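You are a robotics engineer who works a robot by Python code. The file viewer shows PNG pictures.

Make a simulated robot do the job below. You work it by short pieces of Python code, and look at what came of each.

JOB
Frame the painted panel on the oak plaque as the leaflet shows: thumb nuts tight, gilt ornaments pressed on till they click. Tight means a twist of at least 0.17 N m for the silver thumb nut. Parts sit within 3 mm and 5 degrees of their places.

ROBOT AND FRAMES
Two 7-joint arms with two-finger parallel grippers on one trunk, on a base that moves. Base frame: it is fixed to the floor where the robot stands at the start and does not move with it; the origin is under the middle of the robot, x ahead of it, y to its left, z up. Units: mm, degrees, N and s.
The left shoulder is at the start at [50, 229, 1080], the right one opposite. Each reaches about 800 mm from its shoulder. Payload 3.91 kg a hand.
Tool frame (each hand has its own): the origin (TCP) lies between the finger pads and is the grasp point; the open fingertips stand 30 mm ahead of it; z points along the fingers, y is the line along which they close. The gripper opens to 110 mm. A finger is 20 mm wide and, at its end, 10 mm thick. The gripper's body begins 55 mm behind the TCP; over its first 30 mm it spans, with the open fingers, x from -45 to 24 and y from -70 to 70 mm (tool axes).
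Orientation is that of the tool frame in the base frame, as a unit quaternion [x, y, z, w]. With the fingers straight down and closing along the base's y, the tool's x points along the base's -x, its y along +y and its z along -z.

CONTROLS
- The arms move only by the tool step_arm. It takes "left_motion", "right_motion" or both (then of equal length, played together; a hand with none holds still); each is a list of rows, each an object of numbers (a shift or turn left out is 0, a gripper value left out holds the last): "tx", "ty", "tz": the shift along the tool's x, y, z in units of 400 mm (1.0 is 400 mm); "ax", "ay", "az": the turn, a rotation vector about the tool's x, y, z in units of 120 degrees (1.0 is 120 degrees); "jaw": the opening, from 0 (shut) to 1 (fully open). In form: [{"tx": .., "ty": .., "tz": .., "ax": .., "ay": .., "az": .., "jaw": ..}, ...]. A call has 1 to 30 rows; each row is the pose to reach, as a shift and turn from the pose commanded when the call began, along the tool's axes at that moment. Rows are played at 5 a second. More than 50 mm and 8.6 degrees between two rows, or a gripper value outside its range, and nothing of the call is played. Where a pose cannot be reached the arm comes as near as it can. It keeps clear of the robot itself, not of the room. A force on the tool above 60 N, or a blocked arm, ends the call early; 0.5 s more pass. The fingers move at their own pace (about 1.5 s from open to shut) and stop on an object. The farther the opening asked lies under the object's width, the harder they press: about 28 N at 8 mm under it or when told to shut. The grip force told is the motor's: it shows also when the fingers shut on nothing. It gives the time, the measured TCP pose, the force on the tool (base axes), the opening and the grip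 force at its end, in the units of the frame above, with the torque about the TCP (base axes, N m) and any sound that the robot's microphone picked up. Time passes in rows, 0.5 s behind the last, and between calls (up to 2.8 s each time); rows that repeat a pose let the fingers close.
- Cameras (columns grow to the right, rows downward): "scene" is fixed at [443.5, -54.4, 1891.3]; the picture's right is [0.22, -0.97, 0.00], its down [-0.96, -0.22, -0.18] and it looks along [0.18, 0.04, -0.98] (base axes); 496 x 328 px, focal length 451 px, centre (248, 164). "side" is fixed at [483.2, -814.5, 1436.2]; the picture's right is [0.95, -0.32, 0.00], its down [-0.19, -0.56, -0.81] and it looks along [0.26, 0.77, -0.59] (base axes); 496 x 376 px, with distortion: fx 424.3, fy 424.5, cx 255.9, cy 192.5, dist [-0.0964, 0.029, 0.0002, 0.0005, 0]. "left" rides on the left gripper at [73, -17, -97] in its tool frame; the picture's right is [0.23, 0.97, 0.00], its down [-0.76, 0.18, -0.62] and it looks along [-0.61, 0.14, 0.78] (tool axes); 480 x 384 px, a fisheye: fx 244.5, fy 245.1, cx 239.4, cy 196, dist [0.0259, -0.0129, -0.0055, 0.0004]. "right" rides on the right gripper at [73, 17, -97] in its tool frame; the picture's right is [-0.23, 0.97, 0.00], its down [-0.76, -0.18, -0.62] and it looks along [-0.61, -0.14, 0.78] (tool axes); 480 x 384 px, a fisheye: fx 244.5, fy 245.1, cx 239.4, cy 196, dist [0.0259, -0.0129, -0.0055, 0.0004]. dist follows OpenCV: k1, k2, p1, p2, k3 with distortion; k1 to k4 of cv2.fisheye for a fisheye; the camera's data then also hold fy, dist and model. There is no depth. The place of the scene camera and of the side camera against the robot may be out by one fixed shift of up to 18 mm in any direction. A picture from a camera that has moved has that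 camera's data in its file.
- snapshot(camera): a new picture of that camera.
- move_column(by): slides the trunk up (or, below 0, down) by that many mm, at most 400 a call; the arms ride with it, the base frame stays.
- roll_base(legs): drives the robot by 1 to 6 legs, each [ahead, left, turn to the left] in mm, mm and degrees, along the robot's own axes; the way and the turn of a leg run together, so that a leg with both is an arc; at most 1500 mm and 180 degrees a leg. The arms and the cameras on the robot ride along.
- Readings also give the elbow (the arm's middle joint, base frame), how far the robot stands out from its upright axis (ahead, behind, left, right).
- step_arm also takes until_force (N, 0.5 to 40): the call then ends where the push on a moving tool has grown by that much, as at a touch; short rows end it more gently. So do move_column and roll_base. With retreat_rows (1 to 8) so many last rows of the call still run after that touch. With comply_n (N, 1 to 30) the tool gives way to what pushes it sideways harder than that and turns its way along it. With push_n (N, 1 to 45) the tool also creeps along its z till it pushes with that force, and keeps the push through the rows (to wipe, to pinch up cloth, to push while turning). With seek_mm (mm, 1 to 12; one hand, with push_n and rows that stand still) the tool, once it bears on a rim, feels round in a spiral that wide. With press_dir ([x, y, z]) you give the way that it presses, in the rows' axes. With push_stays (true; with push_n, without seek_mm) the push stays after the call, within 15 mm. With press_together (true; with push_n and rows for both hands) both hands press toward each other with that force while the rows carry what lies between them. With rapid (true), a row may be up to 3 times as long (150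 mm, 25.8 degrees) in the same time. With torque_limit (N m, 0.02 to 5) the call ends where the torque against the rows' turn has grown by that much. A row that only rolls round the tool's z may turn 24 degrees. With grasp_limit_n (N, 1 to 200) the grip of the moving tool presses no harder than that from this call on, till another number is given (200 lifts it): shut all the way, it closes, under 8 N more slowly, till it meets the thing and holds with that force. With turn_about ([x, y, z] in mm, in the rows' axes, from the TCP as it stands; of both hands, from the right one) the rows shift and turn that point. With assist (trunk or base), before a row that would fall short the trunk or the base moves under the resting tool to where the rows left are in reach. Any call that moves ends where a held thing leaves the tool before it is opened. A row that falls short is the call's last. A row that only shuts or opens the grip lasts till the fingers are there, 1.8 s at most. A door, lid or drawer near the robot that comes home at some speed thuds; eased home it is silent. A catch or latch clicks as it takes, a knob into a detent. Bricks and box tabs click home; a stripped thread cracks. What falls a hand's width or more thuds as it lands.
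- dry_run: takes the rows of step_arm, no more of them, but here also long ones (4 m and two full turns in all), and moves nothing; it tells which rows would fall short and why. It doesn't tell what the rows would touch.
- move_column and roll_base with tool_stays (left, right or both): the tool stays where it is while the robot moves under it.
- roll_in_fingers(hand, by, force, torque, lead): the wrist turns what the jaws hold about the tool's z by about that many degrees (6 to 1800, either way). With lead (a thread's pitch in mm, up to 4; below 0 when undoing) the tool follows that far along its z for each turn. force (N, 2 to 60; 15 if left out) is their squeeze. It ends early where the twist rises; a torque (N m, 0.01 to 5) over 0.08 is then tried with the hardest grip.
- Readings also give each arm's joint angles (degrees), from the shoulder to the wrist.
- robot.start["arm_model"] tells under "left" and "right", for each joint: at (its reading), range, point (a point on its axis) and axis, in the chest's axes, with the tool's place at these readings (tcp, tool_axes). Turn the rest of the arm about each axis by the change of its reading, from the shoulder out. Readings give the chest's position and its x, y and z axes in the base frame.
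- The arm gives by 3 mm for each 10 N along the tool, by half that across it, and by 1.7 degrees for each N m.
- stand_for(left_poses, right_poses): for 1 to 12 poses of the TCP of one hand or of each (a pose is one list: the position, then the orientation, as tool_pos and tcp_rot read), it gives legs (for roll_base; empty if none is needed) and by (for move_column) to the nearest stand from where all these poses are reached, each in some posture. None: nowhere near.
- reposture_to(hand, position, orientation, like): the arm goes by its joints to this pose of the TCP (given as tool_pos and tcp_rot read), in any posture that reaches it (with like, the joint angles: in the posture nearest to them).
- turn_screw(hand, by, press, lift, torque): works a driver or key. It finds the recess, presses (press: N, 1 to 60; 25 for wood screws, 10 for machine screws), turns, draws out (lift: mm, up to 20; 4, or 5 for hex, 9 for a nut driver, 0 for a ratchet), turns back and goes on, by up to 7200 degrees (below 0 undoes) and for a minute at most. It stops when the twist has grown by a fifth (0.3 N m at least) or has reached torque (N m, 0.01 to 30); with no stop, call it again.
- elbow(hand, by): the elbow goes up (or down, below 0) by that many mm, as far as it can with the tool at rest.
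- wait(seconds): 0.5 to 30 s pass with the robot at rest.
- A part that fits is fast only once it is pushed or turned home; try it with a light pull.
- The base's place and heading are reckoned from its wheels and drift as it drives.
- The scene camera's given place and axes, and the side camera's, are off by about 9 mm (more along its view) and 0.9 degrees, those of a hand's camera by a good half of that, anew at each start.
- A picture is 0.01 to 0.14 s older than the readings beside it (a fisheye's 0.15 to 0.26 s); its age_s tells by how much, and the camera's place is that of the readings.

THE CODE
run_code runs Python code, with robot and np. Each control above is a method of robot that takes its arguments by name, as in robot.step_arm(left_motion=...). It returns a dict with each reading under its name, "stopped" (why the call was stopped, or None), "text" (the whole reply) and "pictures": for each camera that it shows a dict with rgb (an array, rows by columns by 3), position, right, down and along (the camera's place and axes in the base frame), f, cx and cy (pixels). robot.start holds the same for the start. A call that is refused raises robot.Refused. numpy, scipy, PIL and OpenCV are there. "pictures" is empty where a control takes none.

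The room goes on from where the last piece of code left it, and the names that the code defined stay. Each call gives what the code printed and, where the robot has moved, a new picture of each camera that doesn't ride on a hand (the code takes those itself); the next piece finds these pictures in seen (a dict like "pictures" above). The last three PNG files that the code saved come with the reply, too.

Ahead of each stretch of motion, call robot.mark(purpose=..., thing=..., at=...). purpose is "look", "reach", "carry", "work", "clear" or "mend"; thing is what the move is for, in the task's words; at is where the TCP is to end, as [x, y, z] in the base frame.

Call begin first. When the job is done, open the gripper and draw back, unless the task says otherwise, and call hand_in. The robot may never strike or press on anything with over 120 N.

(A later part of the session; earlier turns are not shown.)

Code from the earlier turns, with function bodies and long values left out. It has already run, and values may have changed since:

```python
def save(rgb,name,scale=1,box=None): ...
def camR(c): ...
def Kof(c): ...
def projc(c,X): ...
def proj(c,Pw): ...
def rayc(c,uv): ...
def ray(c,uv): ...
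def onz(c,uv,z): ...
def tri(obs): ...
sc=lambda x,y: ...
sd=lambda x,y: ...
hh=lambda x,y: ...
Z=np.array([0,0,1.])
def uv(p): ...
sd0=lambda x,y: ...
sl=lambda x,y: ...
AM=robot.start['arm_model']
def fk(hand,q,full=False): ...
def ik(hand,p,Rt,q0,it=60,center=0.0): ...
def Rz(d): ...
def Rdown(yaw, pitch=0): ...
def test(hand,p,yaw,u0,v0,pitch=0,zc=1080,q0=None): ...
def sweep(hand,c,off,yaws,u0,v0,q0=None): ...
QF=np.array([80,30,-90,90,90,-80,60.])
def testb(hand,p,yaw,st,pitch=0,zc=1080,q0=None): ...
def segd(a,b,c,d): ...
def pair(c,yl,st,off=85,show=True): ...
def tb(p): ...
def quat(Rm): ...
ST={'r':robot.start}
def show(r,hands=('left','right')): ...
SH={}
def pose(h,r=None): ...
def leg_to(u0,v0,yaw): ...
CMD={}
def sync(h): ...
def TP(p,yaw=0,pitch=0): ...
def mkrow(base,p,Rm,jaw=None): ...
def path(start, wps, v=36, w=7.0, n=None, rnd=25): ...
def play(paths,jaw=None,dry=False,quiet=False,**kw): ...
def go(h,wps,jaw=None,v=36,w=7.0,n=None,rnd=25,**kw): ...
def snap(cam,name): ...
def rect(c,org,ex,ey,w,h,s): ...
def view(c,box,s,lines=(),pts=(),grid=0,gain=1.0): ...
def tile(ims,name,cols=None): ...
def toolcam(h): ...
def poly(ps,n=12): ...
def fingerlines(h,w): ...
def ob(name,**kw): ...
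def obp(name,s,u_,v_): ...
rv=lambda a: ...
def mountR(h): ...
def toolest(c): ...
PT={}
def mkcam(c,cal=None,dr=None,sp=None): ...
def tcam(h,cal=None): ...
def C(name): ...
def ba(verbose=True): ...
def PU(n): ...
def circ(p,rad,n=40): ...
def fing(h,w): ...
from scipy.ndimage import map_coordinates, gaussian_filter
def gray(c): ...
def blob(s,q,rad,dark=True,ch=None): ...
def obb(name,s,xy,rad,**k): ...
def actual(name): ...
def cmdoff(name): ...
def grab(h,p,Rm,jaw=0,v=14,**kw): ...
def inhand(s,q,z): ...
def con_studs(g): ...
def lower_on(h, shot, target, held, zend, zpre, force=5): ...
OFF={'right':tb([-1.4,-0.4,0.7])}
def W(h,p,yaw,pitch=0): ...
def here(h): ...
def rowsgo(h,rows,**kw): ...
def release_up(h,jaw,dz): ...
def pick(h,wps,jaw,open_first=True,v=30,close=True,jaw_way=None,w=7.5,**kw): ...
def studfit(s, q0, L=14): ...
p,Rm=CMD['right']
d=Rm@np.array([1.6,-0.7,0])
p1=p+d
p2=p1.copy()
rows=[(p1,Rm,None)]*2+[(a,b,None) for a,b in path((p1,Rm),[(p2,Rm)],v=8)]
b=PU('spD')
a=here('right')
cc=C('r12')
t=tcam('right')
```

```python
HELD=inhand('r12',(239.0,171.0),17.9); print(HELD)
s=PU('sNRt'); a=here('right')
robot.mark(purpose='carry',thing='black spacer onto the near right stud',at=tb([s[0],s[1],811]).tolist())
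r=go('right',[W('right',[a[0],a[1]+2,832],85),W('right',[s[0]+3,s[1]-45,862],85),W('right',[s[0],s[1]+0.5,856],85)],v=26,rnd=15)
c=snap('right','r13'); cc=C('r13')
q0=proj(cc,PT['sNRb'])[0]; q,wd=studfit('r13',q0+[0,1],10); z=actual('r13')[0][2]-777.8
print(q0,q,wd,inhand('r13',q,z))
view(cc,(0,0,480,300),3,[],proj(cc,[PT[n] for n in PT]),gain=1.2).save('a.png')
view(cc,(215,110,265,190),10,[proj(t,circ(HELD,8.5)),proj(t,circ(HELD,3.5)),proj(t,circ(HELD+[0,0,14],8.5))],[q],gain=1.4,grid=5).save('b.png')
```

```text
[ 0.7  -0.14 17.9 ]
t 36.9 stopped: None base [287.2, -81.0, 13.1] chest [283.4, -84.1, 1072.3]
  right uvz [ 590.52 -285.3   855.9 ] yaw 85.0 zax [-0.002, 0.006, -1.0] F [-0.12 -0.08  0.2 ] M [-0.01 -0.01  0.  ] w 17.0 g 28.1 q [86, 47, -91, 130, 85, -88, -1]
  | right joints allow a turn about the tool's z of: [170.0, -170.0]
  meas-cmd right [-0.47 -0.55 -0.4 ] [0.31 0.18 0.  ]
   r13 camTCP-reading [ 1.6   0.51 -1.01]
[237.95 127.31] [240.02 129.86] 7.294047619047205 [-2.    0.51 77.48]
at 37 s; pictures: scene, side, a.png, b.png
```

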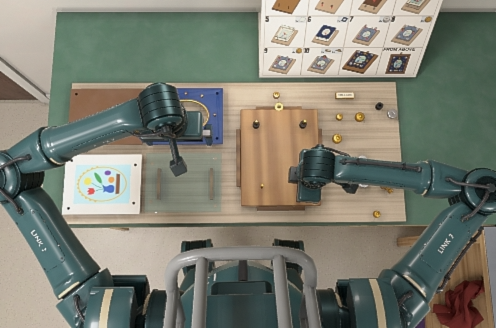

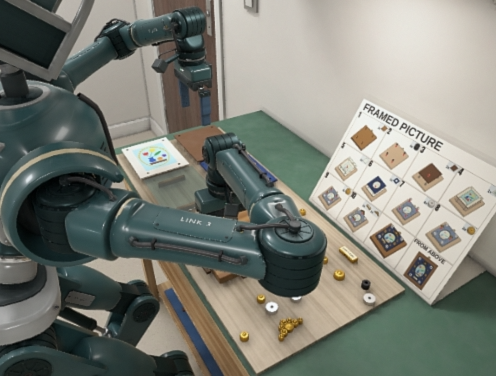

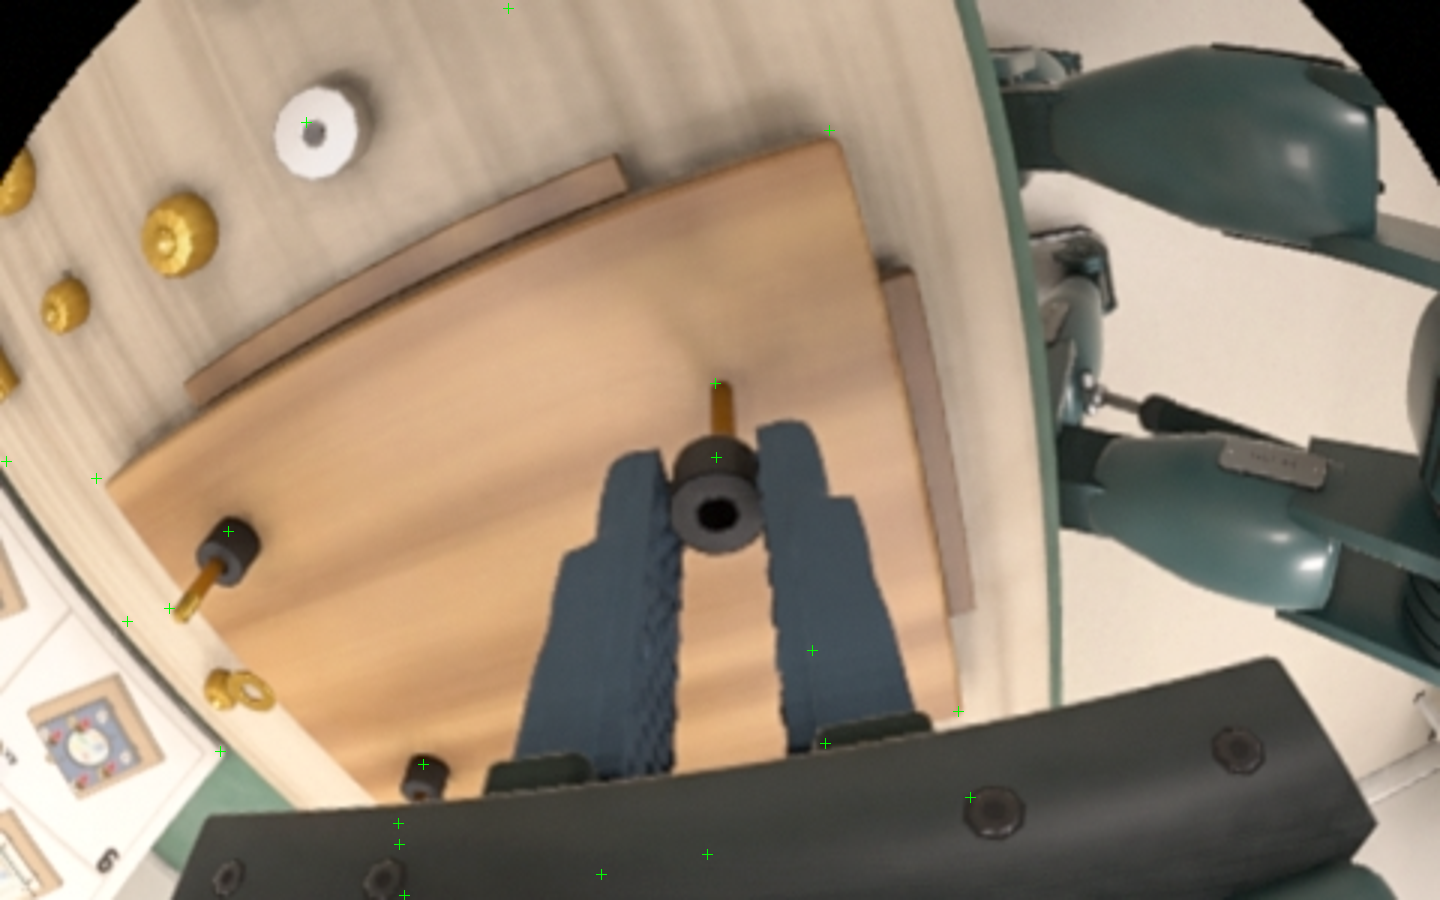

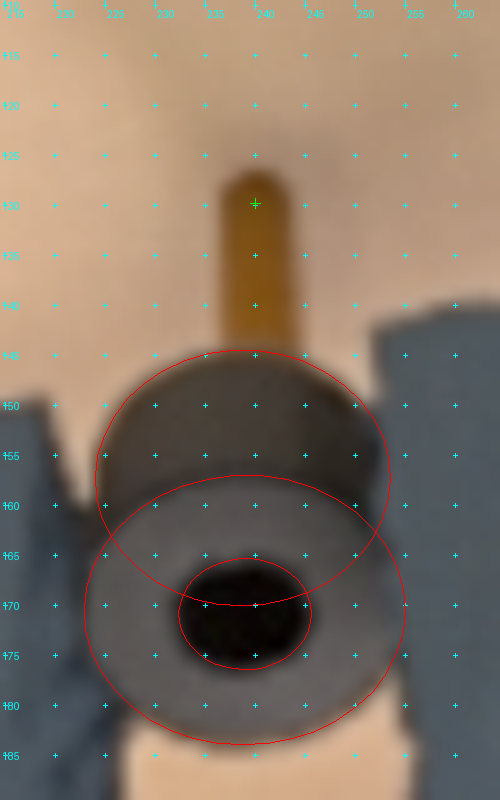

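```python
print(SH['r13']['age_s'],SH['r13']['position'])
c=snap('right','r14'); cc=C('r14'); print(c['age_s'],c['position'])
q,wd=studfit('r14',q0+[0,1],10); z=actual('r14')[0][2]-777.8
print(q0,q,wd,inhand('r14',q,z))
print(np.abs(SH['r14']['rgb'].astype(int)-SH['r13']['rgb']).mean())
view(cc,(0,0,480,300),3,[],proj(cc,[PT[n] for n in PT]),gain=1.2).save('a.png')
```

```text
0.201 [ 633.5 -222.8  951.5]
   r14 camTCP-reading [ 1.6   0.51 -1.01]
0.201 [ 633.5 -222.8  951.5]
[237.95 127.31] [239.98 129.89] 7.340476190475776 [-2.01  0.47 77.48]
5.219458912037037
at 37 s; pictures: a.png
```

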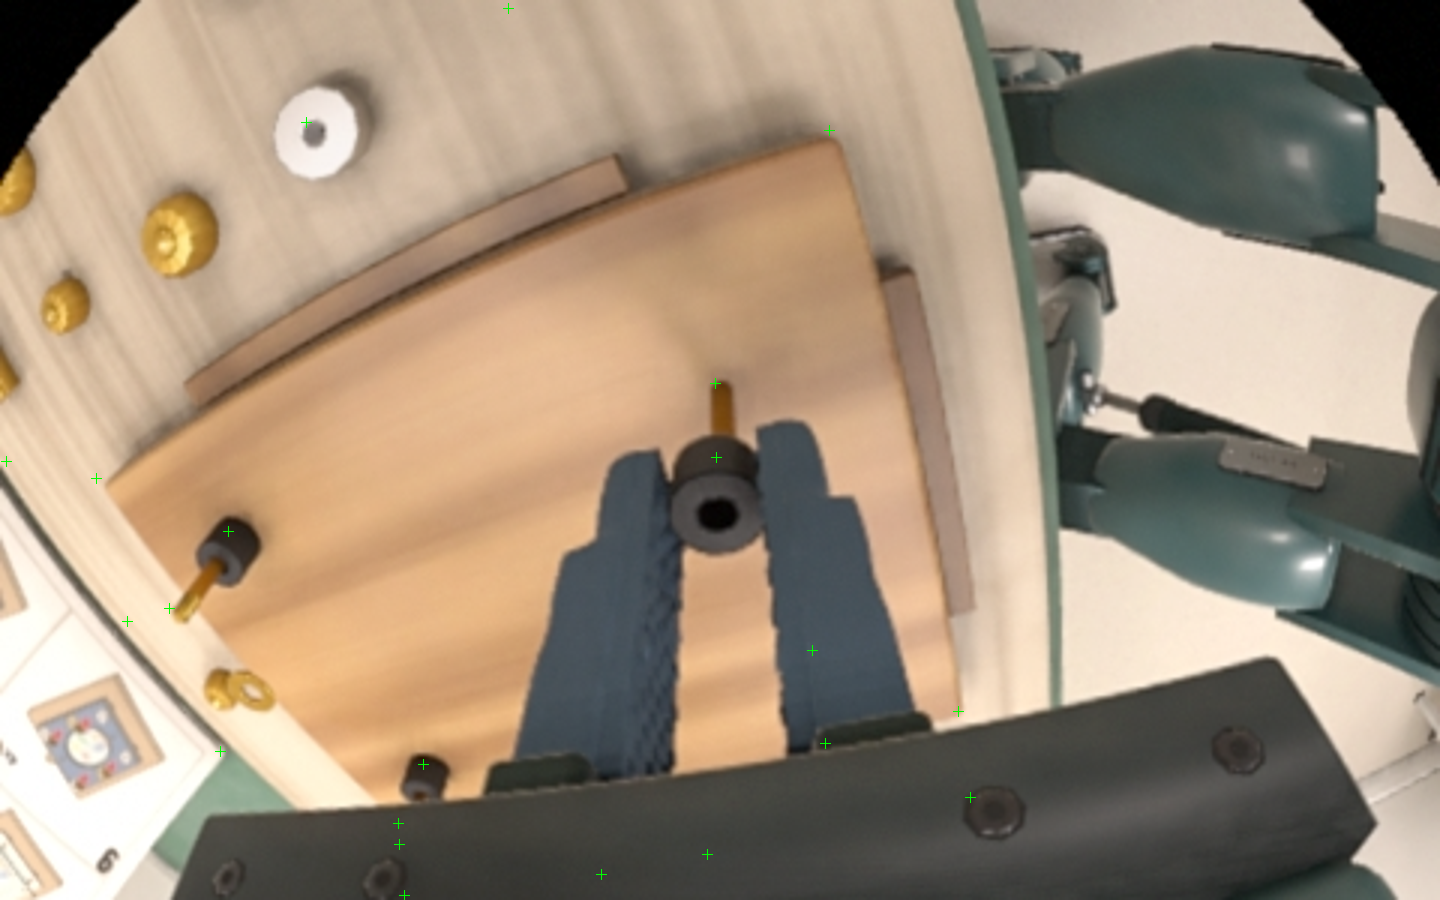

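```python
r=robot.wait(seconds=0.5); show(r,('right',))
c=snap('right','r14'); cc=C('r14'); print(c['age_s'],c['position'])
q,wd=studfit('r14',q0+[0,1],10); z=actual('r14')[0][2]-777.8
print(proj(cc,PT['sNRb']),q,wd,inhand('r14',q,z))
view(cc,(0,0,480,300),3,[],proj(cc,[PT[n] for n in PT]),gain=1.2).save('a.png')
```

```text
t 37.4 stopped: None base [287.2, -80.9, 13.1] chest [283.4, -84.1, 1072.3]
  right uvz [ 590.29 -285.46  855.9 ] yaw 85.0 zax [-0.002, 0.006, -1.0] F [ 0.53  0.09 -0.4 ] M [ 0.02  0.06 -0.06] w 17.0 g 28.4 q [86, 47, -91, 130, 85, -88, -1]
   r14 camTCP-reading [ 1.68  0.39 -1.11]
0.212 [ 633.4 -223.1  951.4]
[[237.71 127.6 ]] [239.08 127.83] 7.2238095238091145 [-0.23  0.2  77.45]
at 37 s; pictures: scene, side, a.png
```

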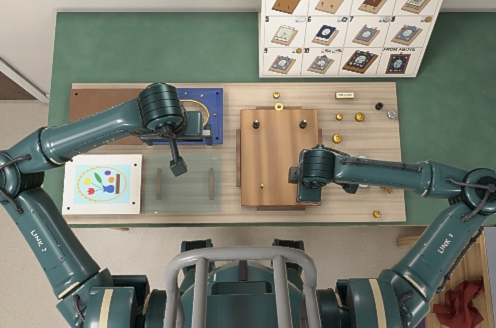

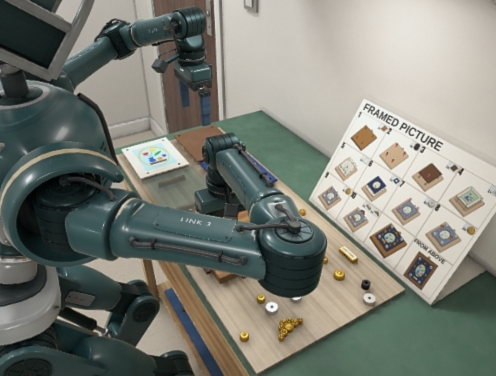

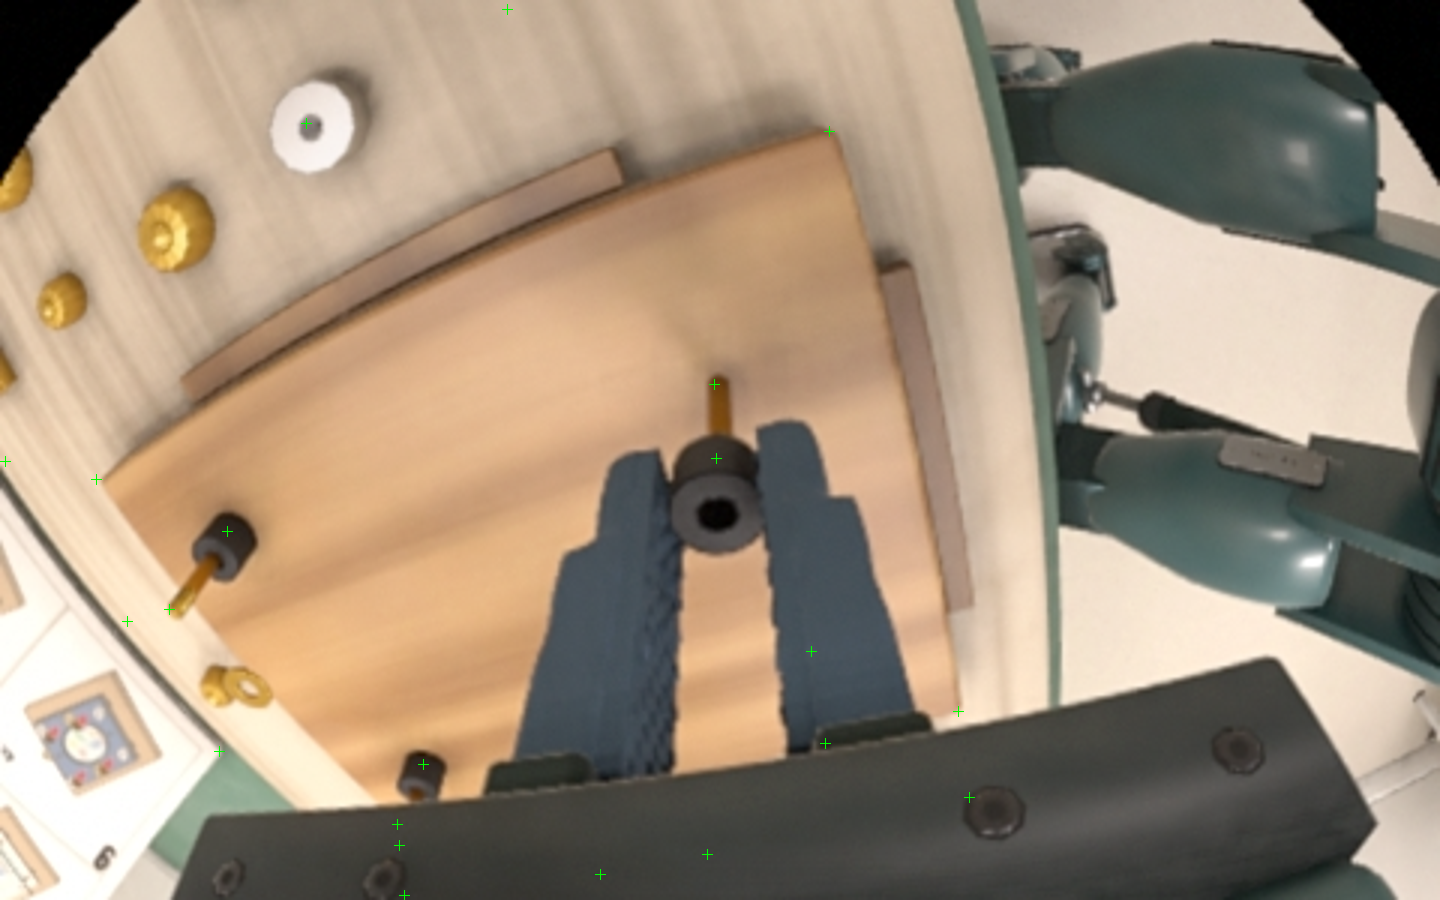

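```python
def thread(h,shot,stud_tool,held,zend,force=8):
    pa,Ra=actual(shot); d=Ra@(np.array(stud_tool)-np.array(held)); d[2]=0
    p,Rm=CMD[h]; p1=p+d; p1[2]-=1.5; p2=p1.copy(); p2[2]=zend+(p[2]-pa[2])
    rows=[(p1,Rm,None)]+[(a,b,None) for a,b in path((p1,Rm),[(p2,Rm)],v=8)]
    print('shift',uv(d)); return rowsgo(h,rows,until_force=force)
r=thread('right','r14',inhand('r14',q,z),HELD+[0,0,14],777.8+31.9-0.3)
c=snap('right','r15'); cc=C('r15')
view(cc,(150,90,350,260),5,[],proj(cc,[PT[n] for n in PT]),gain=1.5,grid=10).save('a.png')
```

```text
shift [-0.38  1.18  0.  ]
t 40.0 stopped: None base [287.2, -80.9, 13.1] chest [284.7, -84.0, 1075.1]
  right uvz [ 590.15 -283.78  810.5 ] yaw 85.0 zax [-0.002, 0.006, -1.0] F [ 0.32 -0.38 -0.6 ] M [-0.03 -0.   -0.02] w 17.0 g 28.2 q [81, 46, -96, 128, 77, -84, -1]
  | right joints allow a turn about the tool's z of: [180.0, -170.0]
  meas-cmd [-0.47 -0.21  0.05]
   r15 camTCP-reading [ 0.77 -0.43 -2.31]
at 40 s; pictures: scene, side, a.png
```

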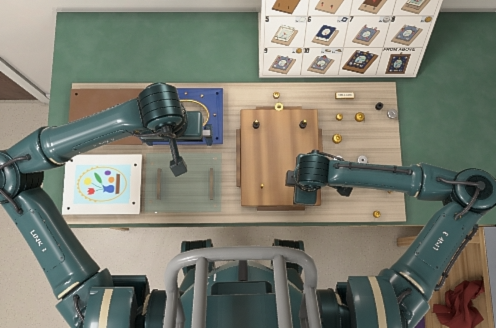

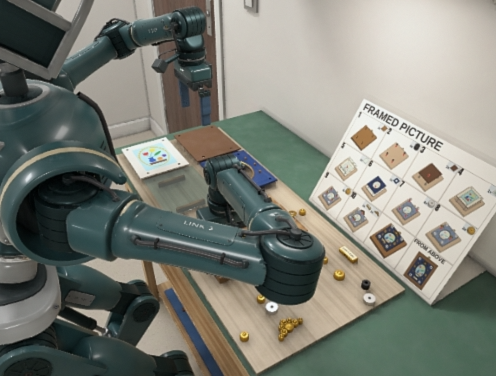

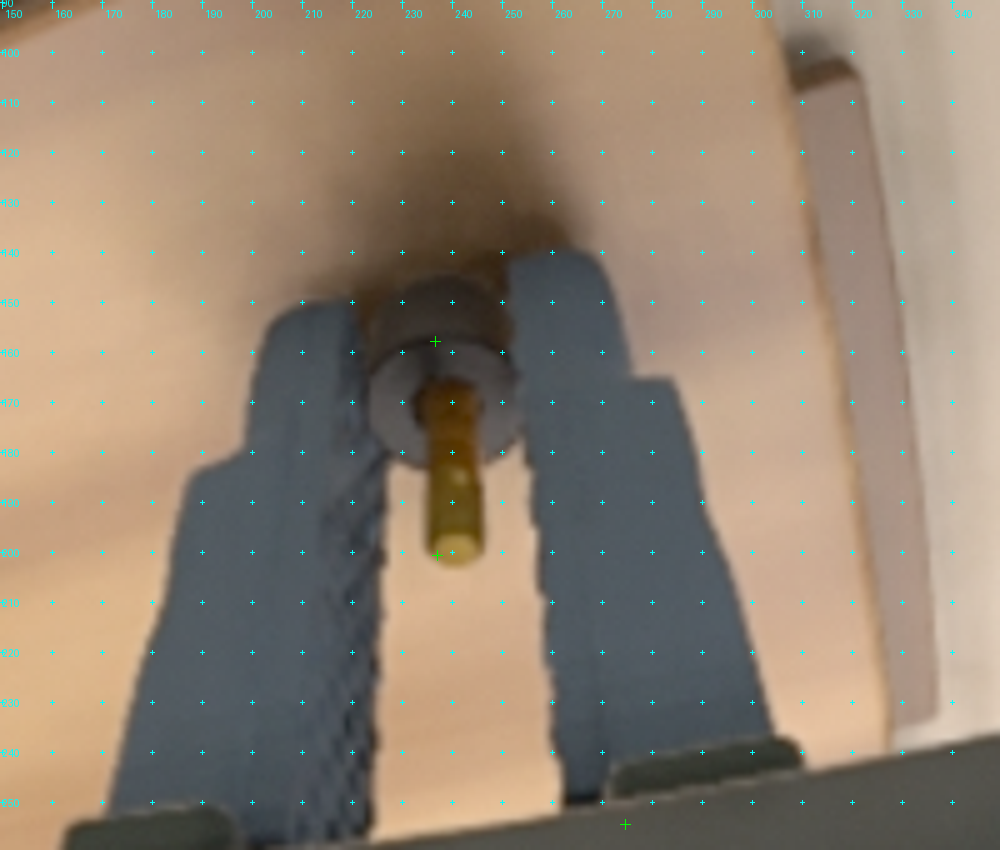

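```python
obp('sNRt','r15',240.5,199.3)
obp('sNRb','r14',239.08,127.83); obb('nB','r14',(311,127),7); ob('sFRt',r14=(176,613)); 
b=PU('spC'); a=here('right')
robot.mark(purpose='reach',thing='fourth black spacer',at=tb([b[0],b[1],790]).tolist())
r=pick('right',[W('right',[a[0],a[1],866],85),W('right',[b[0]-50,b[1]+45,858],85),W('right',[b[0],b[1],828],85),W('right',[b[0],b[1],790],85)],34,v=34)
c=snap('right','r16'); cc=C('r16')
q=blob('r16',(239.5,171.2),8.5); HELD=inhand('r16',q,actual('r16')[0][2]-770.8); print(q,HELD)
view(cc,(120,0,360,260),4,[proj(t,circ(HELD,8.5)),proj(t,circ(HELD,3.5))],[],gain=1.5,grid=10).save('a.png')
assert 15<r['right_gripper_width']<18 and not r['stopped']
def goh(h,wps,v=30,w=7.0,rnd=18,jaw=None,hold=2,**kw):
    pl=path(CMD[h],wps,v=v,w=w,rnd=rnd); pl+=[pl[-1]]*hold
    return rowsgo(h,[(a,b,jaw) for a,b in pl],**kw)
s=PU('sNLt'); a=here('right')
robot.mark(purpose='carry',thing='black spacer onto the near left stud',at=tb([s[0],s[1],811]).tolist())
r=goh('right',[W('right',[a[0]-3,a[1]+3,835],85),W('right',[720,-370,872],85),W('right',[s[0]+25,s[1]-30,868],85),W('right',[s[0],s[1]+1,856],85)],v=38)
c=snap('right','r17'); cc=C('r17')
q0=proj(cc,PT['sNLb'])[0]; q,wd=studfit('r17',q0+[0,1],10); z=actual('r17')[0][2]-777.8
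print(q0,q,wd,inhand('r17',q,z))
view(cc,(0,0,480,300),3,[],proj(cc,[PT[n] for n in PT]),gain=1.2).save('b.png')
view(cc,(215,110,265,190),10,[proj(t,circ(HELD,8.5)),proj(t,circ(HELD,3.5)),proj(t,circ(HELD+[0,0,14],8.5))],[q],gain=1.4,grid=5).save('c.png')
```

```text
nB r14 [310.87 127.88] (311, 127)
19 rows
t 44.7 stopped: None base [287.2, -80.9, 13.1] chest [284.0, -84.0, 1076.6]
  right uvz [ 808.13 -496.92  789.4 ] yaw 85.0 zax [-0.001, 0.004, -1.0] F [ 0.89 -0.61  0.2 ] M [-0.01 -0.01  0.  ] w 16.1 g 28.2 q [80, 49, -92, 70, 87, -79, -63]
  | right joints allow a turn about the tool's z of: [230.0, -110.0]
  meas-cmd [-0.66  0.52 -0.9 ]
   r16 camTCP-reading [ 1.26  0.15 -0.6 ]
[238.88 169.85] [ 1.17 -0.1  18.3 ]
t 48.4 stopped: None base [287.2, -81.0, 13.1] chest [284.0, -83.5, 1072.8]
  right uvz [ 589.9  -192.09  854.8 ] yaw 85.0 zax [-0.002, 0.006, -1.0] F [ 0.13  0.59 -0.3 ] M [ 0.   -0.03 -0.01] w 16.0 g 27.6 q [87, 27, -92, 121, 86, -88, 10]
  | right joints allow a turn about the tool's z of: [160.0, -180.0]
  meas-cmd [ 0.07 -3.49 -1.5 ]
   r17 camTCP-reading [ 1.09  1.44 -0.21]
[239.22 129.72] [240.01 130.85] 7.236904761904343 [-2.51  0.37 76.85]
at 48 s; pictures: scene, side, a.png, b.png, c.png
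```

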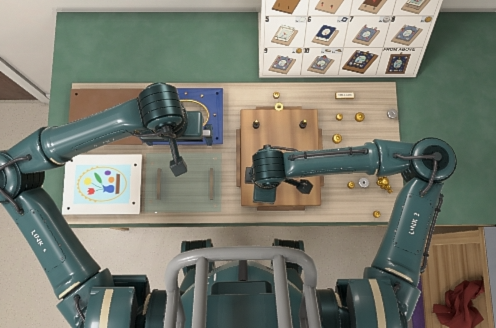

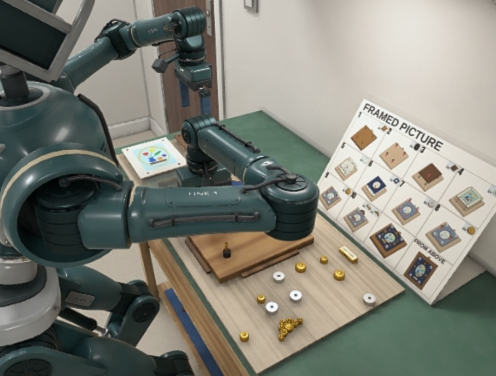

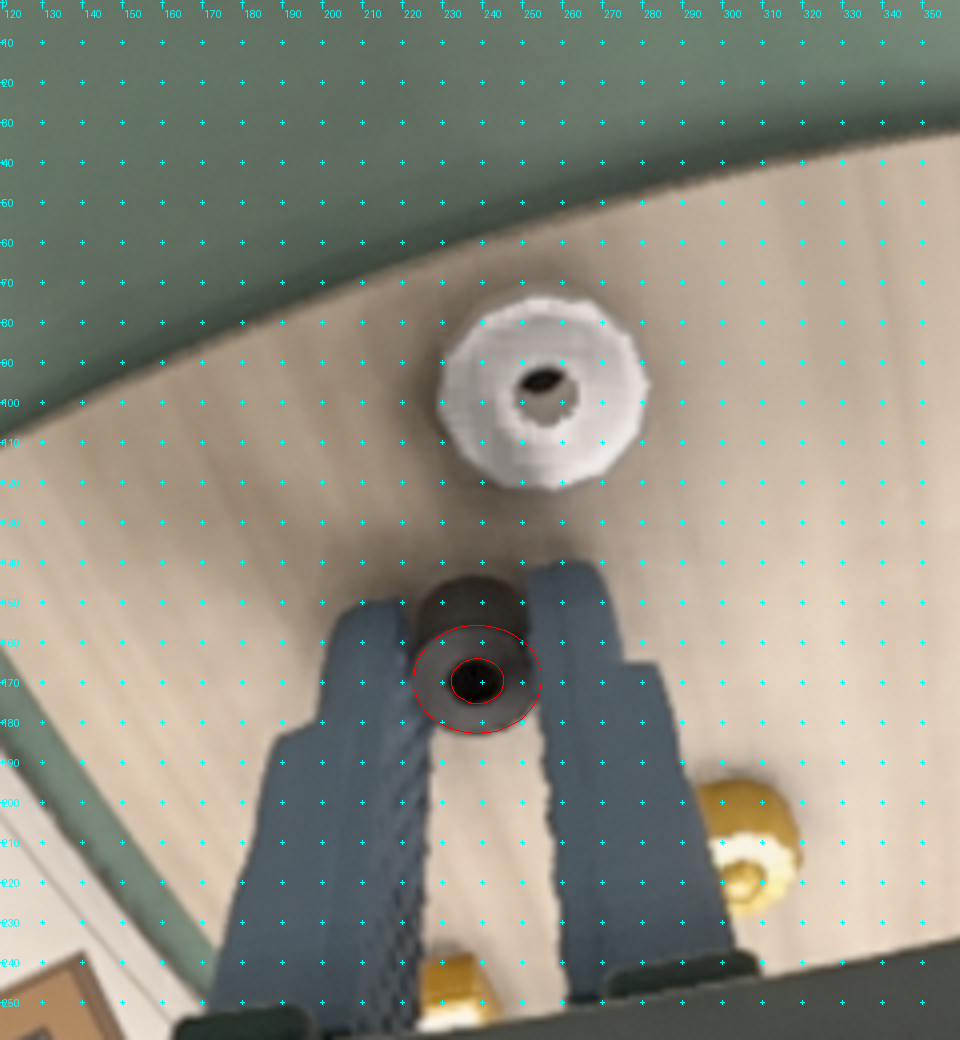

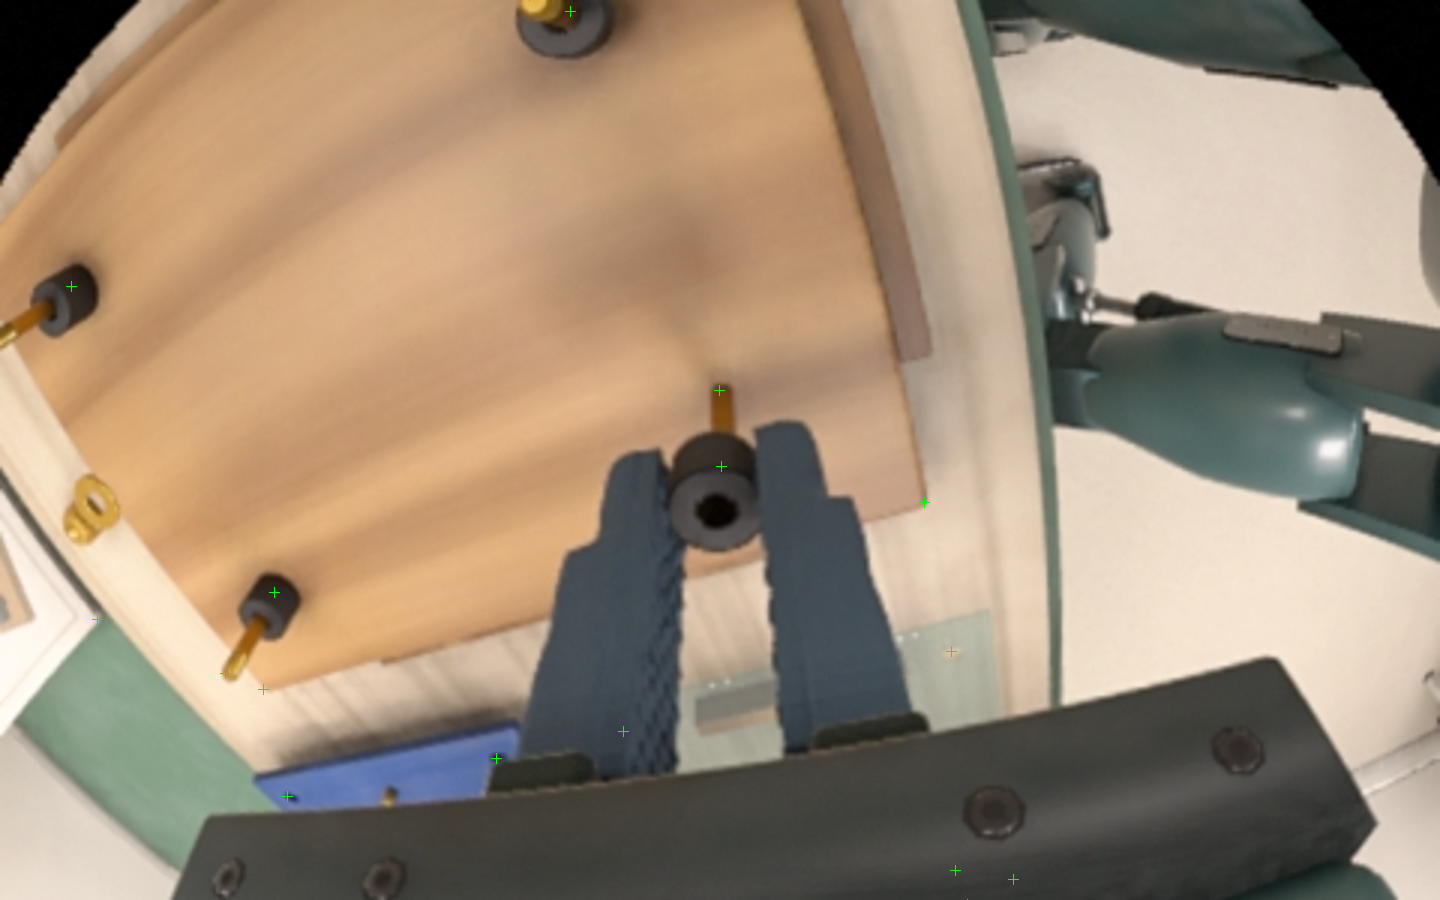

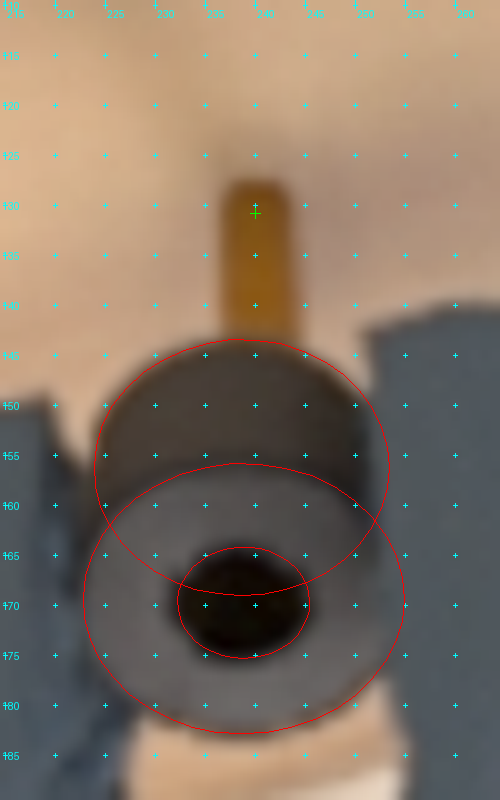

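```python
pa,Ra=actual('r17'); d=Ra@(inhand('r17',q,z)-(HELD+[0,0,14])); d[2]=0; print(uv(d))
p,Rm=CMD['right']; p1=p+d*0.8-2.5*Z
r=rowsgo('right',[(p1,Rm,None)]*3)
c=snap('right','r18'); cc=C('r18')
q0=proj(cc,PT['sNLb'])[0]; q,wd=studfit('r18',q0+[0,1],10); z=actual('r18')[0][2]-777.8
print(q0,q,wd,inhand('r18',q,z))
e=inhand('r18',q,z)-HELD
if np.hypot(e[0],e[1])<2.0:
    r=thread('right','r18',inhand('r18',q,z),HELD+[0,0,14],777.8+32.3-0.5)
    c=snap('right','r19'); cc=C('r19')
    view(cc,(150,90,350,260),5,[],proj(cc,[PT[n] for n in PT]),gain=1.5,grid=10).save('a.png')
```

```text
[-0.24  3.94  0.  ]
t 49.1 stopped: None base [287.2, -80.9, 13.1] chest [284.0, -83.6, 1072.8]
  right uvz [ 588.14 -188.1   853.8 ] yaw 85.0 zax [-0.002, 0.006, -1.0] F [ 0.61 -0.03  0.  ] M [-0.01 -0.05 -0.03] w 16.0 g 27.7 q [86, 26, -92, 121, 86, -88, 10]
  | right joints allow a turn about the tool's z of: [160.0, -180.0]
  meas-cmd [-1.51 -2.66  0.  ]
   r18 camTCP-reading [ 2.39  1.25 -0.81]
[235.99 126.22] [237.98 126.74] 7.639285714285275 [ 1.59 -0.21 75.55]
shift [-0.02 -0.19  0.  ]
t 50.8 stopped: stopped in row 5 (right hand): the force on the tool changed by as much as was asked; the commanded pose now lies on the row's line, as far along as the tool got base [287.2, -80.9, 13.1] chest [283.9, -83.6, 1072.8]
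  right uvz [ 590.26 -186.43  840.1 ] yaw 85.0 zax [-0.001, 0.004, -1.0] F [-0.6 -1.3  0.9] M [-0.02 -0.01  0.03] w 16.0 g 28.0 q [85, 26, -93, 120, 83, -87, 10]
  | right joints allow a turn about the tool's z of: [160.0, -180.0]
  | stopped in row 5 (right hand): the force on the tool changed by as much as was asked; the commanded pose now lies on the row's line, as far along as the tool got
  resync [ 0.63 -0.79 30.05]
   r19 camTCP-reading [-0.72 -0.43 -0.6 ]
at 51 s; pictures: scene, side, a.png
```

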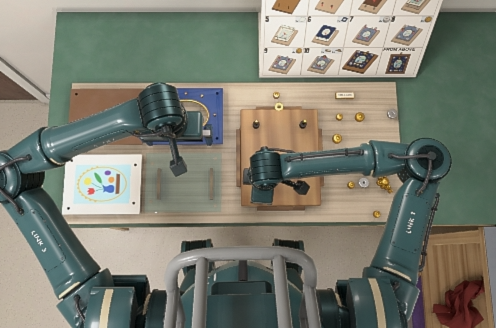

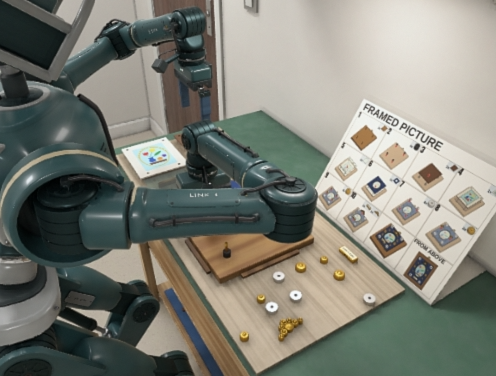

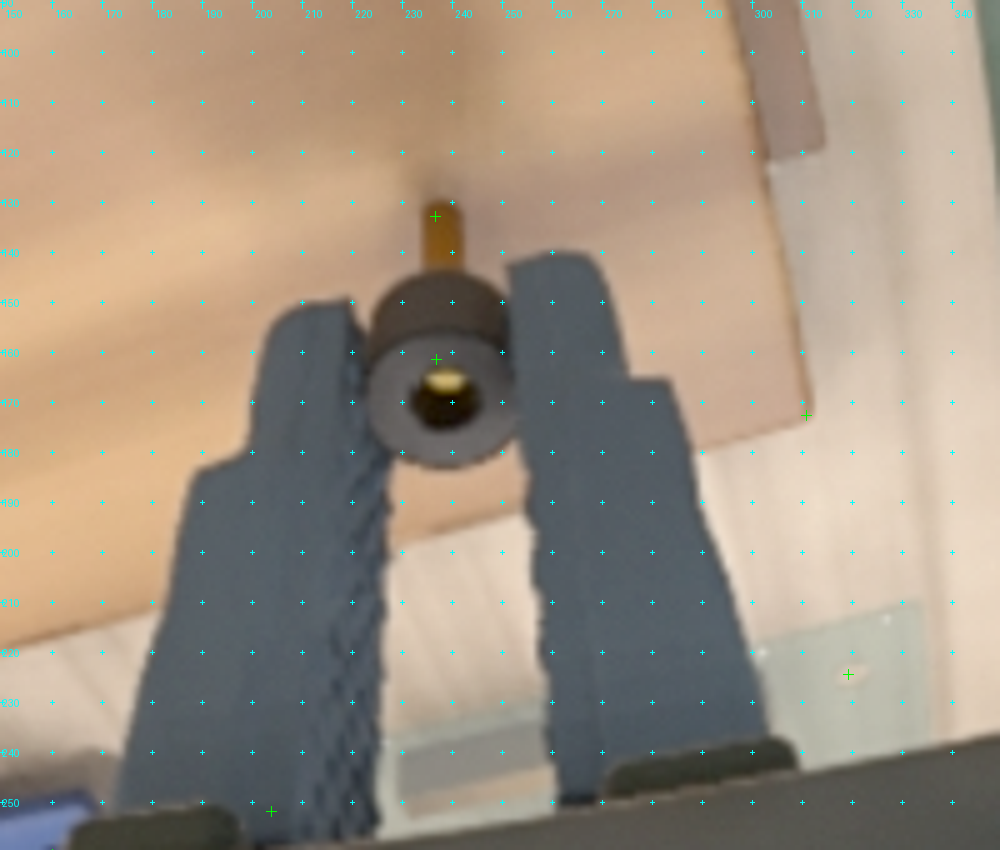

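```python
p,Rm=CMD['right']; p1=p+tb([-0.3,-1.8,0]); p2=p1.copy(); p2[2]=809.8
rows=[(p1,Rm,None)]+[(a,b,None) for a,b in path((p1,Rm),[(p2,Rm)],v=8)]
r=rowsgo('right',rows,until_force=10)
c=snap('right','r20'); cc=C('r20')
view(cc,(150,90,350,260),5,[],proj(cc,[PT[n] for n in PT]),gain=1.5,grid=10).save('a.png')
```

```text
t 52.7 stopped: None base [287.2, -80.9, 13.1] chest [284.0, -83.6, 1072.8]
  right uvz [ 590.39 -188.1   811.3 ] yaw 85.0 zax [-0.002, 0.006, -1.0] F [-0.29  0.07  0.6 ] M [-0.02  0.    0.03] w 16.0 g 27.7 q [82, 26, -96, 119, 79, -85, 10]
  | right joints allow a turn about the tool's z of: [170.0, -180.0]
  meas-cmd [0.44 0.13 1.5 ]
   r20 camTCP-reading [-0.52 -0.24 -2.51]
at 53 s; pictures: scene, side, a.png
```

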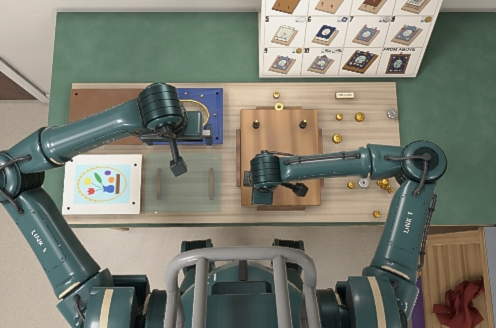

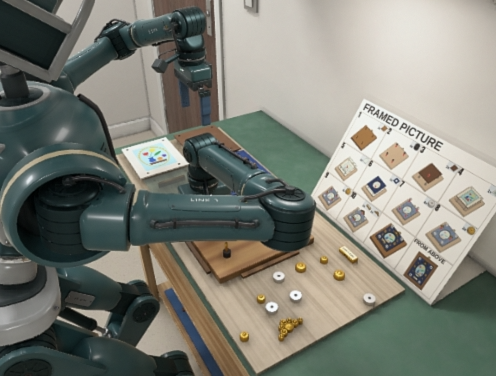

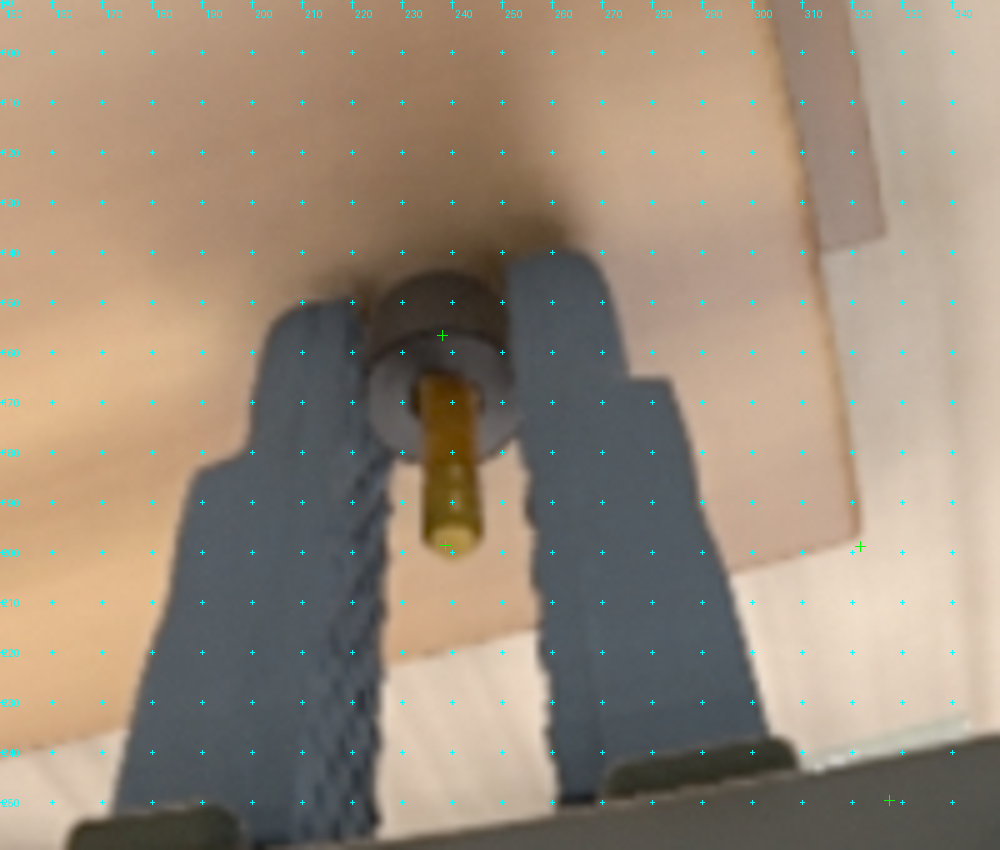

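```python
obp('sNLt','r20',240.0,197.3); obp('sNLb','r17',240.01,130.85); obp('sNLb','r18',237.98,126.74); ob('sFLt',r17=(231,674)); ob('gNR',r17=(951,652)); ob('fFR',r17=(290,797))
print('knee',uv(onz(C('sc0'),(195,240),430)),uv(onz(C('sc0'),(288,240),430)))
print('shelves',uv(tri([(C('si0'),np.array([148,239.6])),(C('le0'),hh(997,300)),(C('ri0'),hh(1322,168))])[0]),uv(tri([(C('le0'),hh(1008,381)),(C('ri0'),hh(1412,203))])[0]),uv(tri([(C('si0'),np.array([157.6,285.5])),(C('le0'),hh(935,255)),(C('ri0'),hh(1215,138))])[0]))
def ikf(hand,p,Rt,q0=QF):
    rg=AM[hand]['range'][6]; AM[hand]['range'][6]=[-2000,2000]
    try: q,e=ik(hand,p,Rt,q0,it=50,center=0.3)
    finally: AM[hand]['range'][6]=rg
    q[6]=(q[6]+180)%360-180; return q,e
def testb(hand,p,yaw,st,pitch=0,zc=1075,q0=None):
    Rb=Rz(st[2]); pr=Rb.T@np.array([p[0]-st[0],p[1]-st[1],p[2]-zc])
    q,e=ikf(hand,pr,Rb.T@Rdown(yaw,pitch))
    return q,e,fk(hand,q,True)[2]
def pair(c,yl,st,off=85):
    d=np.array([np.cos(np.radians(yl)),np.sin(np.radians(yl)),0])
    ql,el,pl=testb('left',np.array(c)-off*d,yl,st); qr,er,pr=testb('right',np.array(c)+off*d,yl+180,st)
    kn=max(st[0]+225*np.cos(np.radians(st[2]))+210*abs(np.sin(np.radians(st[2]))),0)
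    print(c,yl,st,'knee',round(kn),'L',np.round(ql).astype(int),round(el),'R',np.round(qr).astype(int),round(er),'gap',round(segd(pl[3],pl[5],pr[3],pr[5])))
for st in [(280,160,0),(260,140,10),(240,110,20),(240,70,20),(215,80,30),(215,40,30),(200,40,40)]:
    pair([773,207,795],0,st)
print()
for st in [(200,0,20),(200,40,10),(220,20,10),(180,0,20),(200,-40,20),(230,0,0),(240,-20,5)]:
    pair([596,207,795],0,st); pair([671,-236,845],-90,st)
print()
for st in [(200,-20,0),(220,-20,0),(200,0,-10),(240,0,-10),(260,0,0),(250,40,-15),(240,60,-20)]:
    pair([600,4,795],-180,st);pair([776,3,795],-180,st); pair([671,-236,845],-90,st)
```

```text
knee [470.26   6.25 430.  ] [ 471.96 -290.03  430.  ]
shelves [554.81 344.31 338.1 ] [539.98 276.3  567.25] [559.04 339.84  86.04]
[773, 207, 795] 0 (280, 160, 0) knee 505 L [ 82  24 -97 103  80 -82  80] 0 R [  79  -14  -83   27   76  -84 -139] 0 gap 104
[773, 207, 795] 0 (260, 140, 10) knee 518 L [ 82  13 -96  90  82 -82  68] 0 R [  79    0  -85   38   79  -84 -132] 0 gap 120
[773, 207, 795] 0 (240, 110, 20) knee 523 L [ 81   2 -94  76  82 -83  55] 0 R [  79   11  -85   43   80  -84 -127] 0 gap 129
[773, 207, 795] 0 (240, 70, 20) knee 523 L [ 81   8 -94  79  82 -83  52] 0 R [  79   -1  -81   27   77  -84 -132] 0 gap 119
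[773, 207, 795] 0 (215, 80, 30) knee 515 L [ 79 -12 -91  55  80 -85  38] 0 R [  79   21  -84   46   81  -84 -125] 0 gap 133
[773, 207, 795] 0 (215, 40, 30) knee 515 L [ 79  -7 -91  57  81 -84  35] 0 R [  79   10  -81   30   78  -84 -130] 0 gap 124
[773, 207, 795] 0 (200, 40, 40) knee 507 L [ 78 -22 -90  30  80 -84  19] 77 R [  78   30  -83   49   82  -84 -122] 0 gap 184

[596, 207, 795] 0 (200, 0, 20) knee 483 L [ 81  33 -98 117  78 -82  65] 0 R [  80    2  -91   61   82  -84 -100] 0 gap 165
[671, -236, 845] -90 (200, 0, 20) knee 483 L [ 83 -22 -90  33  83 -88 -35] 220 R [ 65  95 -75 113  88 -81 -51] 0 gap 370
[596, 207, 795] 0 (200, 40, 10) knee 458 L [ 80  38 -98 124  75 -83  77] 0 R [  79   -6  -91   57   81  -84 -107] 0 gap 159
[671, -236, 845] -90 (200, 40, 10) knee 458 L [ 84 -22 -90  29  84 -87 -32] 189 R [ 75  81 -80 103  86 -85 -58] 0 gap 337
[596, 207, 795] 0 (220, 20, 10) knee 478 L [ 79  44 -98 129  74 -83  77] 0 R [  79   -9  -91   56   81  -84 -104] 0 gap 162
[671, -236, 845] -90 (220, 20, 10) knee 478 L [ 84 -22 -90  39  84 -88 -27] 124 R [ 74  82 -80 109  86 -85 -53] 0 gap 276
[596, 207, 795] 0 (180, 0, 20) knee 463 L [ 81  31 -97 112  79 -82  62] 0 R [  79    0  -90   55   81  -84 -105] 0 gap 161
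[671, -236, 845] -90 (180, 0, 20) knee 463 L [ 84 -22 -90  27  84 -87 -39] 247 R [ 68  92 -76 109  88 -82 -53] 0 gap 397
[596, 207, 795] 0 (200, -40, 20) knee 483 L [ 80  40 -96 117  77 -82  58] 0 R [  79   -8  -88   46   80  -85 -105] 0 gap 161
[671, -236, 845] -90 (200, -40, 20) knee 483 L [ 84 -22 -90  38  84 -88 -36] 156 R [ 69  90 -76 116  87 -83 -44] 0 gap 310
[596, 207, 795] 0 (230, 0, 0) knee 455 L [ 70  63 -92 139  69 -85  78] 0 R [  77  -22  -90   35   78  -85 -115] 84 gap 210
[671, -236, 845] -90 (230, 0, 0) knee 455 L [ 86 -14 -93  61  87 -87 -15] 0 R [ 83  64 -88 105  86 -86 -50] 0 gap 170
[596, 207, 795] 0 (240, -20, 5) knee 482 L [ 71  61 -92 138  70 -84  73] 0 R [  78  -22  -90   39   79  -85 -110] 45 gap 189
[671, -236, 845] -90 (240, -20, 5) knee 482 L [ 86 -16 -93  62  87 -87 -16] 0 R [ 80  72 -86 113  85 -86 -44] 0 gap 170

[600, 4, 795] -180 (200, -20, 0) knee 425 L [  81   15  -93   81   82  -83 -113] 0 R [  83   11 -101  111   79  -81  102] 0 gap 152
[776, 3, 795] -180 (200, -20, 0) knee 425 L [ 83 -22 -83   3  86 -76 175] 134 R [ 81   6 -93  72  82 -83  67] 0 gap 36
[671, -236, 845] -90 (200, -20, 0) knee 425 L [ 86 -12 -92  57  87 -87 -21] 0 R [ 84  58 -90  98  86 -86 -49] 0 gap 170
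[600, 4, 795] -180 (220, -20, 0) knee 445 L [  81   17  -94   87   82  -83 -109] 0 R [  84   10 -102  115   79  -81  106] 0 gap 157
[776, 3, 795] -180 (220, -20, 0) knee 445 L [  80  -14  -78   10   73  -80 -156] 16 R [ 81   8 -94  78  82 -83  71] 0 gap 62
[671, -236, 845] -90 (220, -20, 0) knee 445 L [ 86 -11 -93  63  88 -86 -16] 0 R [ 84  61 -89 103  86 -86 -47] 0 gap 170
[600, 4, 795] -180 (200, 0, -10) knee 458 L [  81   26  -94   90   82  -82 -105] 0 R [  83    5 -101  106   80  -81   93] 0 gap 161
[776, 3, 795] -180 (200, 0, -10) knee 458 L [  81   -7  -76    7   74  -82 -156] 4 R [ 80  -5 -92  62  81 -84  58] 0 gap 64
[671, -236, 845] -90 (200, 0, -10) knee 458 L [ 87  -1 -93  67  88 -86 -12] 0 R [ 86  43 -92  87  87 -86 -56] 0 gap 170
[600, 4, 795] -180 (240, 0, -10) knee 498 L [ 81  28 -95 100  81 -82 -98] 0 R [  84    4 -102  114   79  -81  101] 0 gap 167
[776, 3, 795] -180 (240, 0, -10) knee 498 L [  79   10  -85   44   80  -84 -136] 0 R [ 81  -1 -95  75  82 -83  67] 0 gap 111
[671, -236, 845] -90 (240, 0, -10) knee 498 L [ 88   0 -95  76  89 -85  -4] 0 R [ 86  49 -92  97  87 -86 -52] 0 gap 170
[600, 4, 795] -180 (260, 0, 0) knee 485 L [  82   15  -96   94   81  -82 -101] 0 R [  84   12 -104  124   77  -81  114] 0 gap 160
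[776, 3, 795] -180 (260, 0, 0) knee 485 L [  79   -9  -82   27   76  -84 -144] 0 R [ 82  14 -96  91  82 -82  78] 0 gap 92
[671, -236, 845] -90 (260, 0, 0) knee 485 L [ 87 -13 -94  69  88 -86  -8] 0 R [ 81  69 -87 112  85 -86 -47] 0 gap 170
[600, 4, 795] -180 (250, 40, -15) knee 522 L [ 81  28 -96 101  81 -82 -91] 0 R [  84    7 -103  117   78  -81   97] 0 gap 169
[776, 3, 795] -180 (250, 40, -15) knee 522 L [  79   14  -87   51   81  -84 -128] 0 R [ 81   0 -95  77  82 -83  63] 0 gap 128
[671, -236, 845] -90 (250, 40, -15) knee 522 L [ 88   0 -94  75  89 -85   0] 0 R [ 86  46 -92  92  87 -86 -59] 0 gap 170
[600, 4, 795] -180 (240, 60, -20) knee 523 L [ 81  31 -95 101  80 -82 -89] 0 R [  84    6 -102  114   79  -81   90] 0 gap 170
[776, 3, 795] -180 (240, 60, -20) knee 523 L [  79   19  -86   53   82  -84 -126] 0 R [ 80  -5 -94  71  82 -84  56] 0 gap 131
[671, -236, 845] -90 (240, 60, -20) knee 523 L [ 88   3 -94  74  89 -85   1] 0 R [ 86  38 -92  82  88 -86 -66] 0 gap 170
at 53 s; pictures: none, as the robot has not moved
```

```python
def stand_now():
    r=ST['r']; cp=uv(r['chest position']); ax=np.array(r['chest axes'])[0]
    return np.array([cp[0],cp[1],np.degrees(np.arctan2(ax[1],ax[0]))-12.7])
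print(stand_now())
def asif(st,p,Rm):
    # pose (base frame) as seen from stand st, put onto the present stand
    s0=stand_now(); Rr=Rz(s0[2]-st[2]); return tb([s0[0],s0[1],0])+Rr@(p-tb([st[0],st[1],0])),Rr@Rm
def rel(h):
    p,Rm=CMD[h]; return p,Rm
sync('left')
def drypair(st,c,lean=0):
    Lw=[asif(st,*TP([c[0]-88,c[1],870],0,lean)),asif(st,*TP([c[0]-88,c[1],795],0,lean))]
    Rw=[asif(st,*TP([c[0]+88,c[1],870],180)),asif(st,*TP([c[0]+88,c[1],795],180))]
    pl=path(CMD['left'],[(Lw[0][0]+[0,100,60],Lw[0][1])]+Lw,n=24); pr=path(CMD['right'],[(CMD['right'][0]+[0,0,60],CMD['right'][1])]+Rw,n=24)
    print('---',st,lean); play({'left':pl,'right':pr},jaw=100,dry=True)
for st in [(240,110,20),(255,140,12),(215,80,30)]: drypair(st,[773,207])
```

```text
[ 258.67 -143.99    0.49]
--- (240, 110, 20) 0
every row is in reach
--- (255, 140, 12) 0
every row is in reach
--- (215, 80, 30) 0
every row is in reach
at 53 s; pictures: scene, side
```

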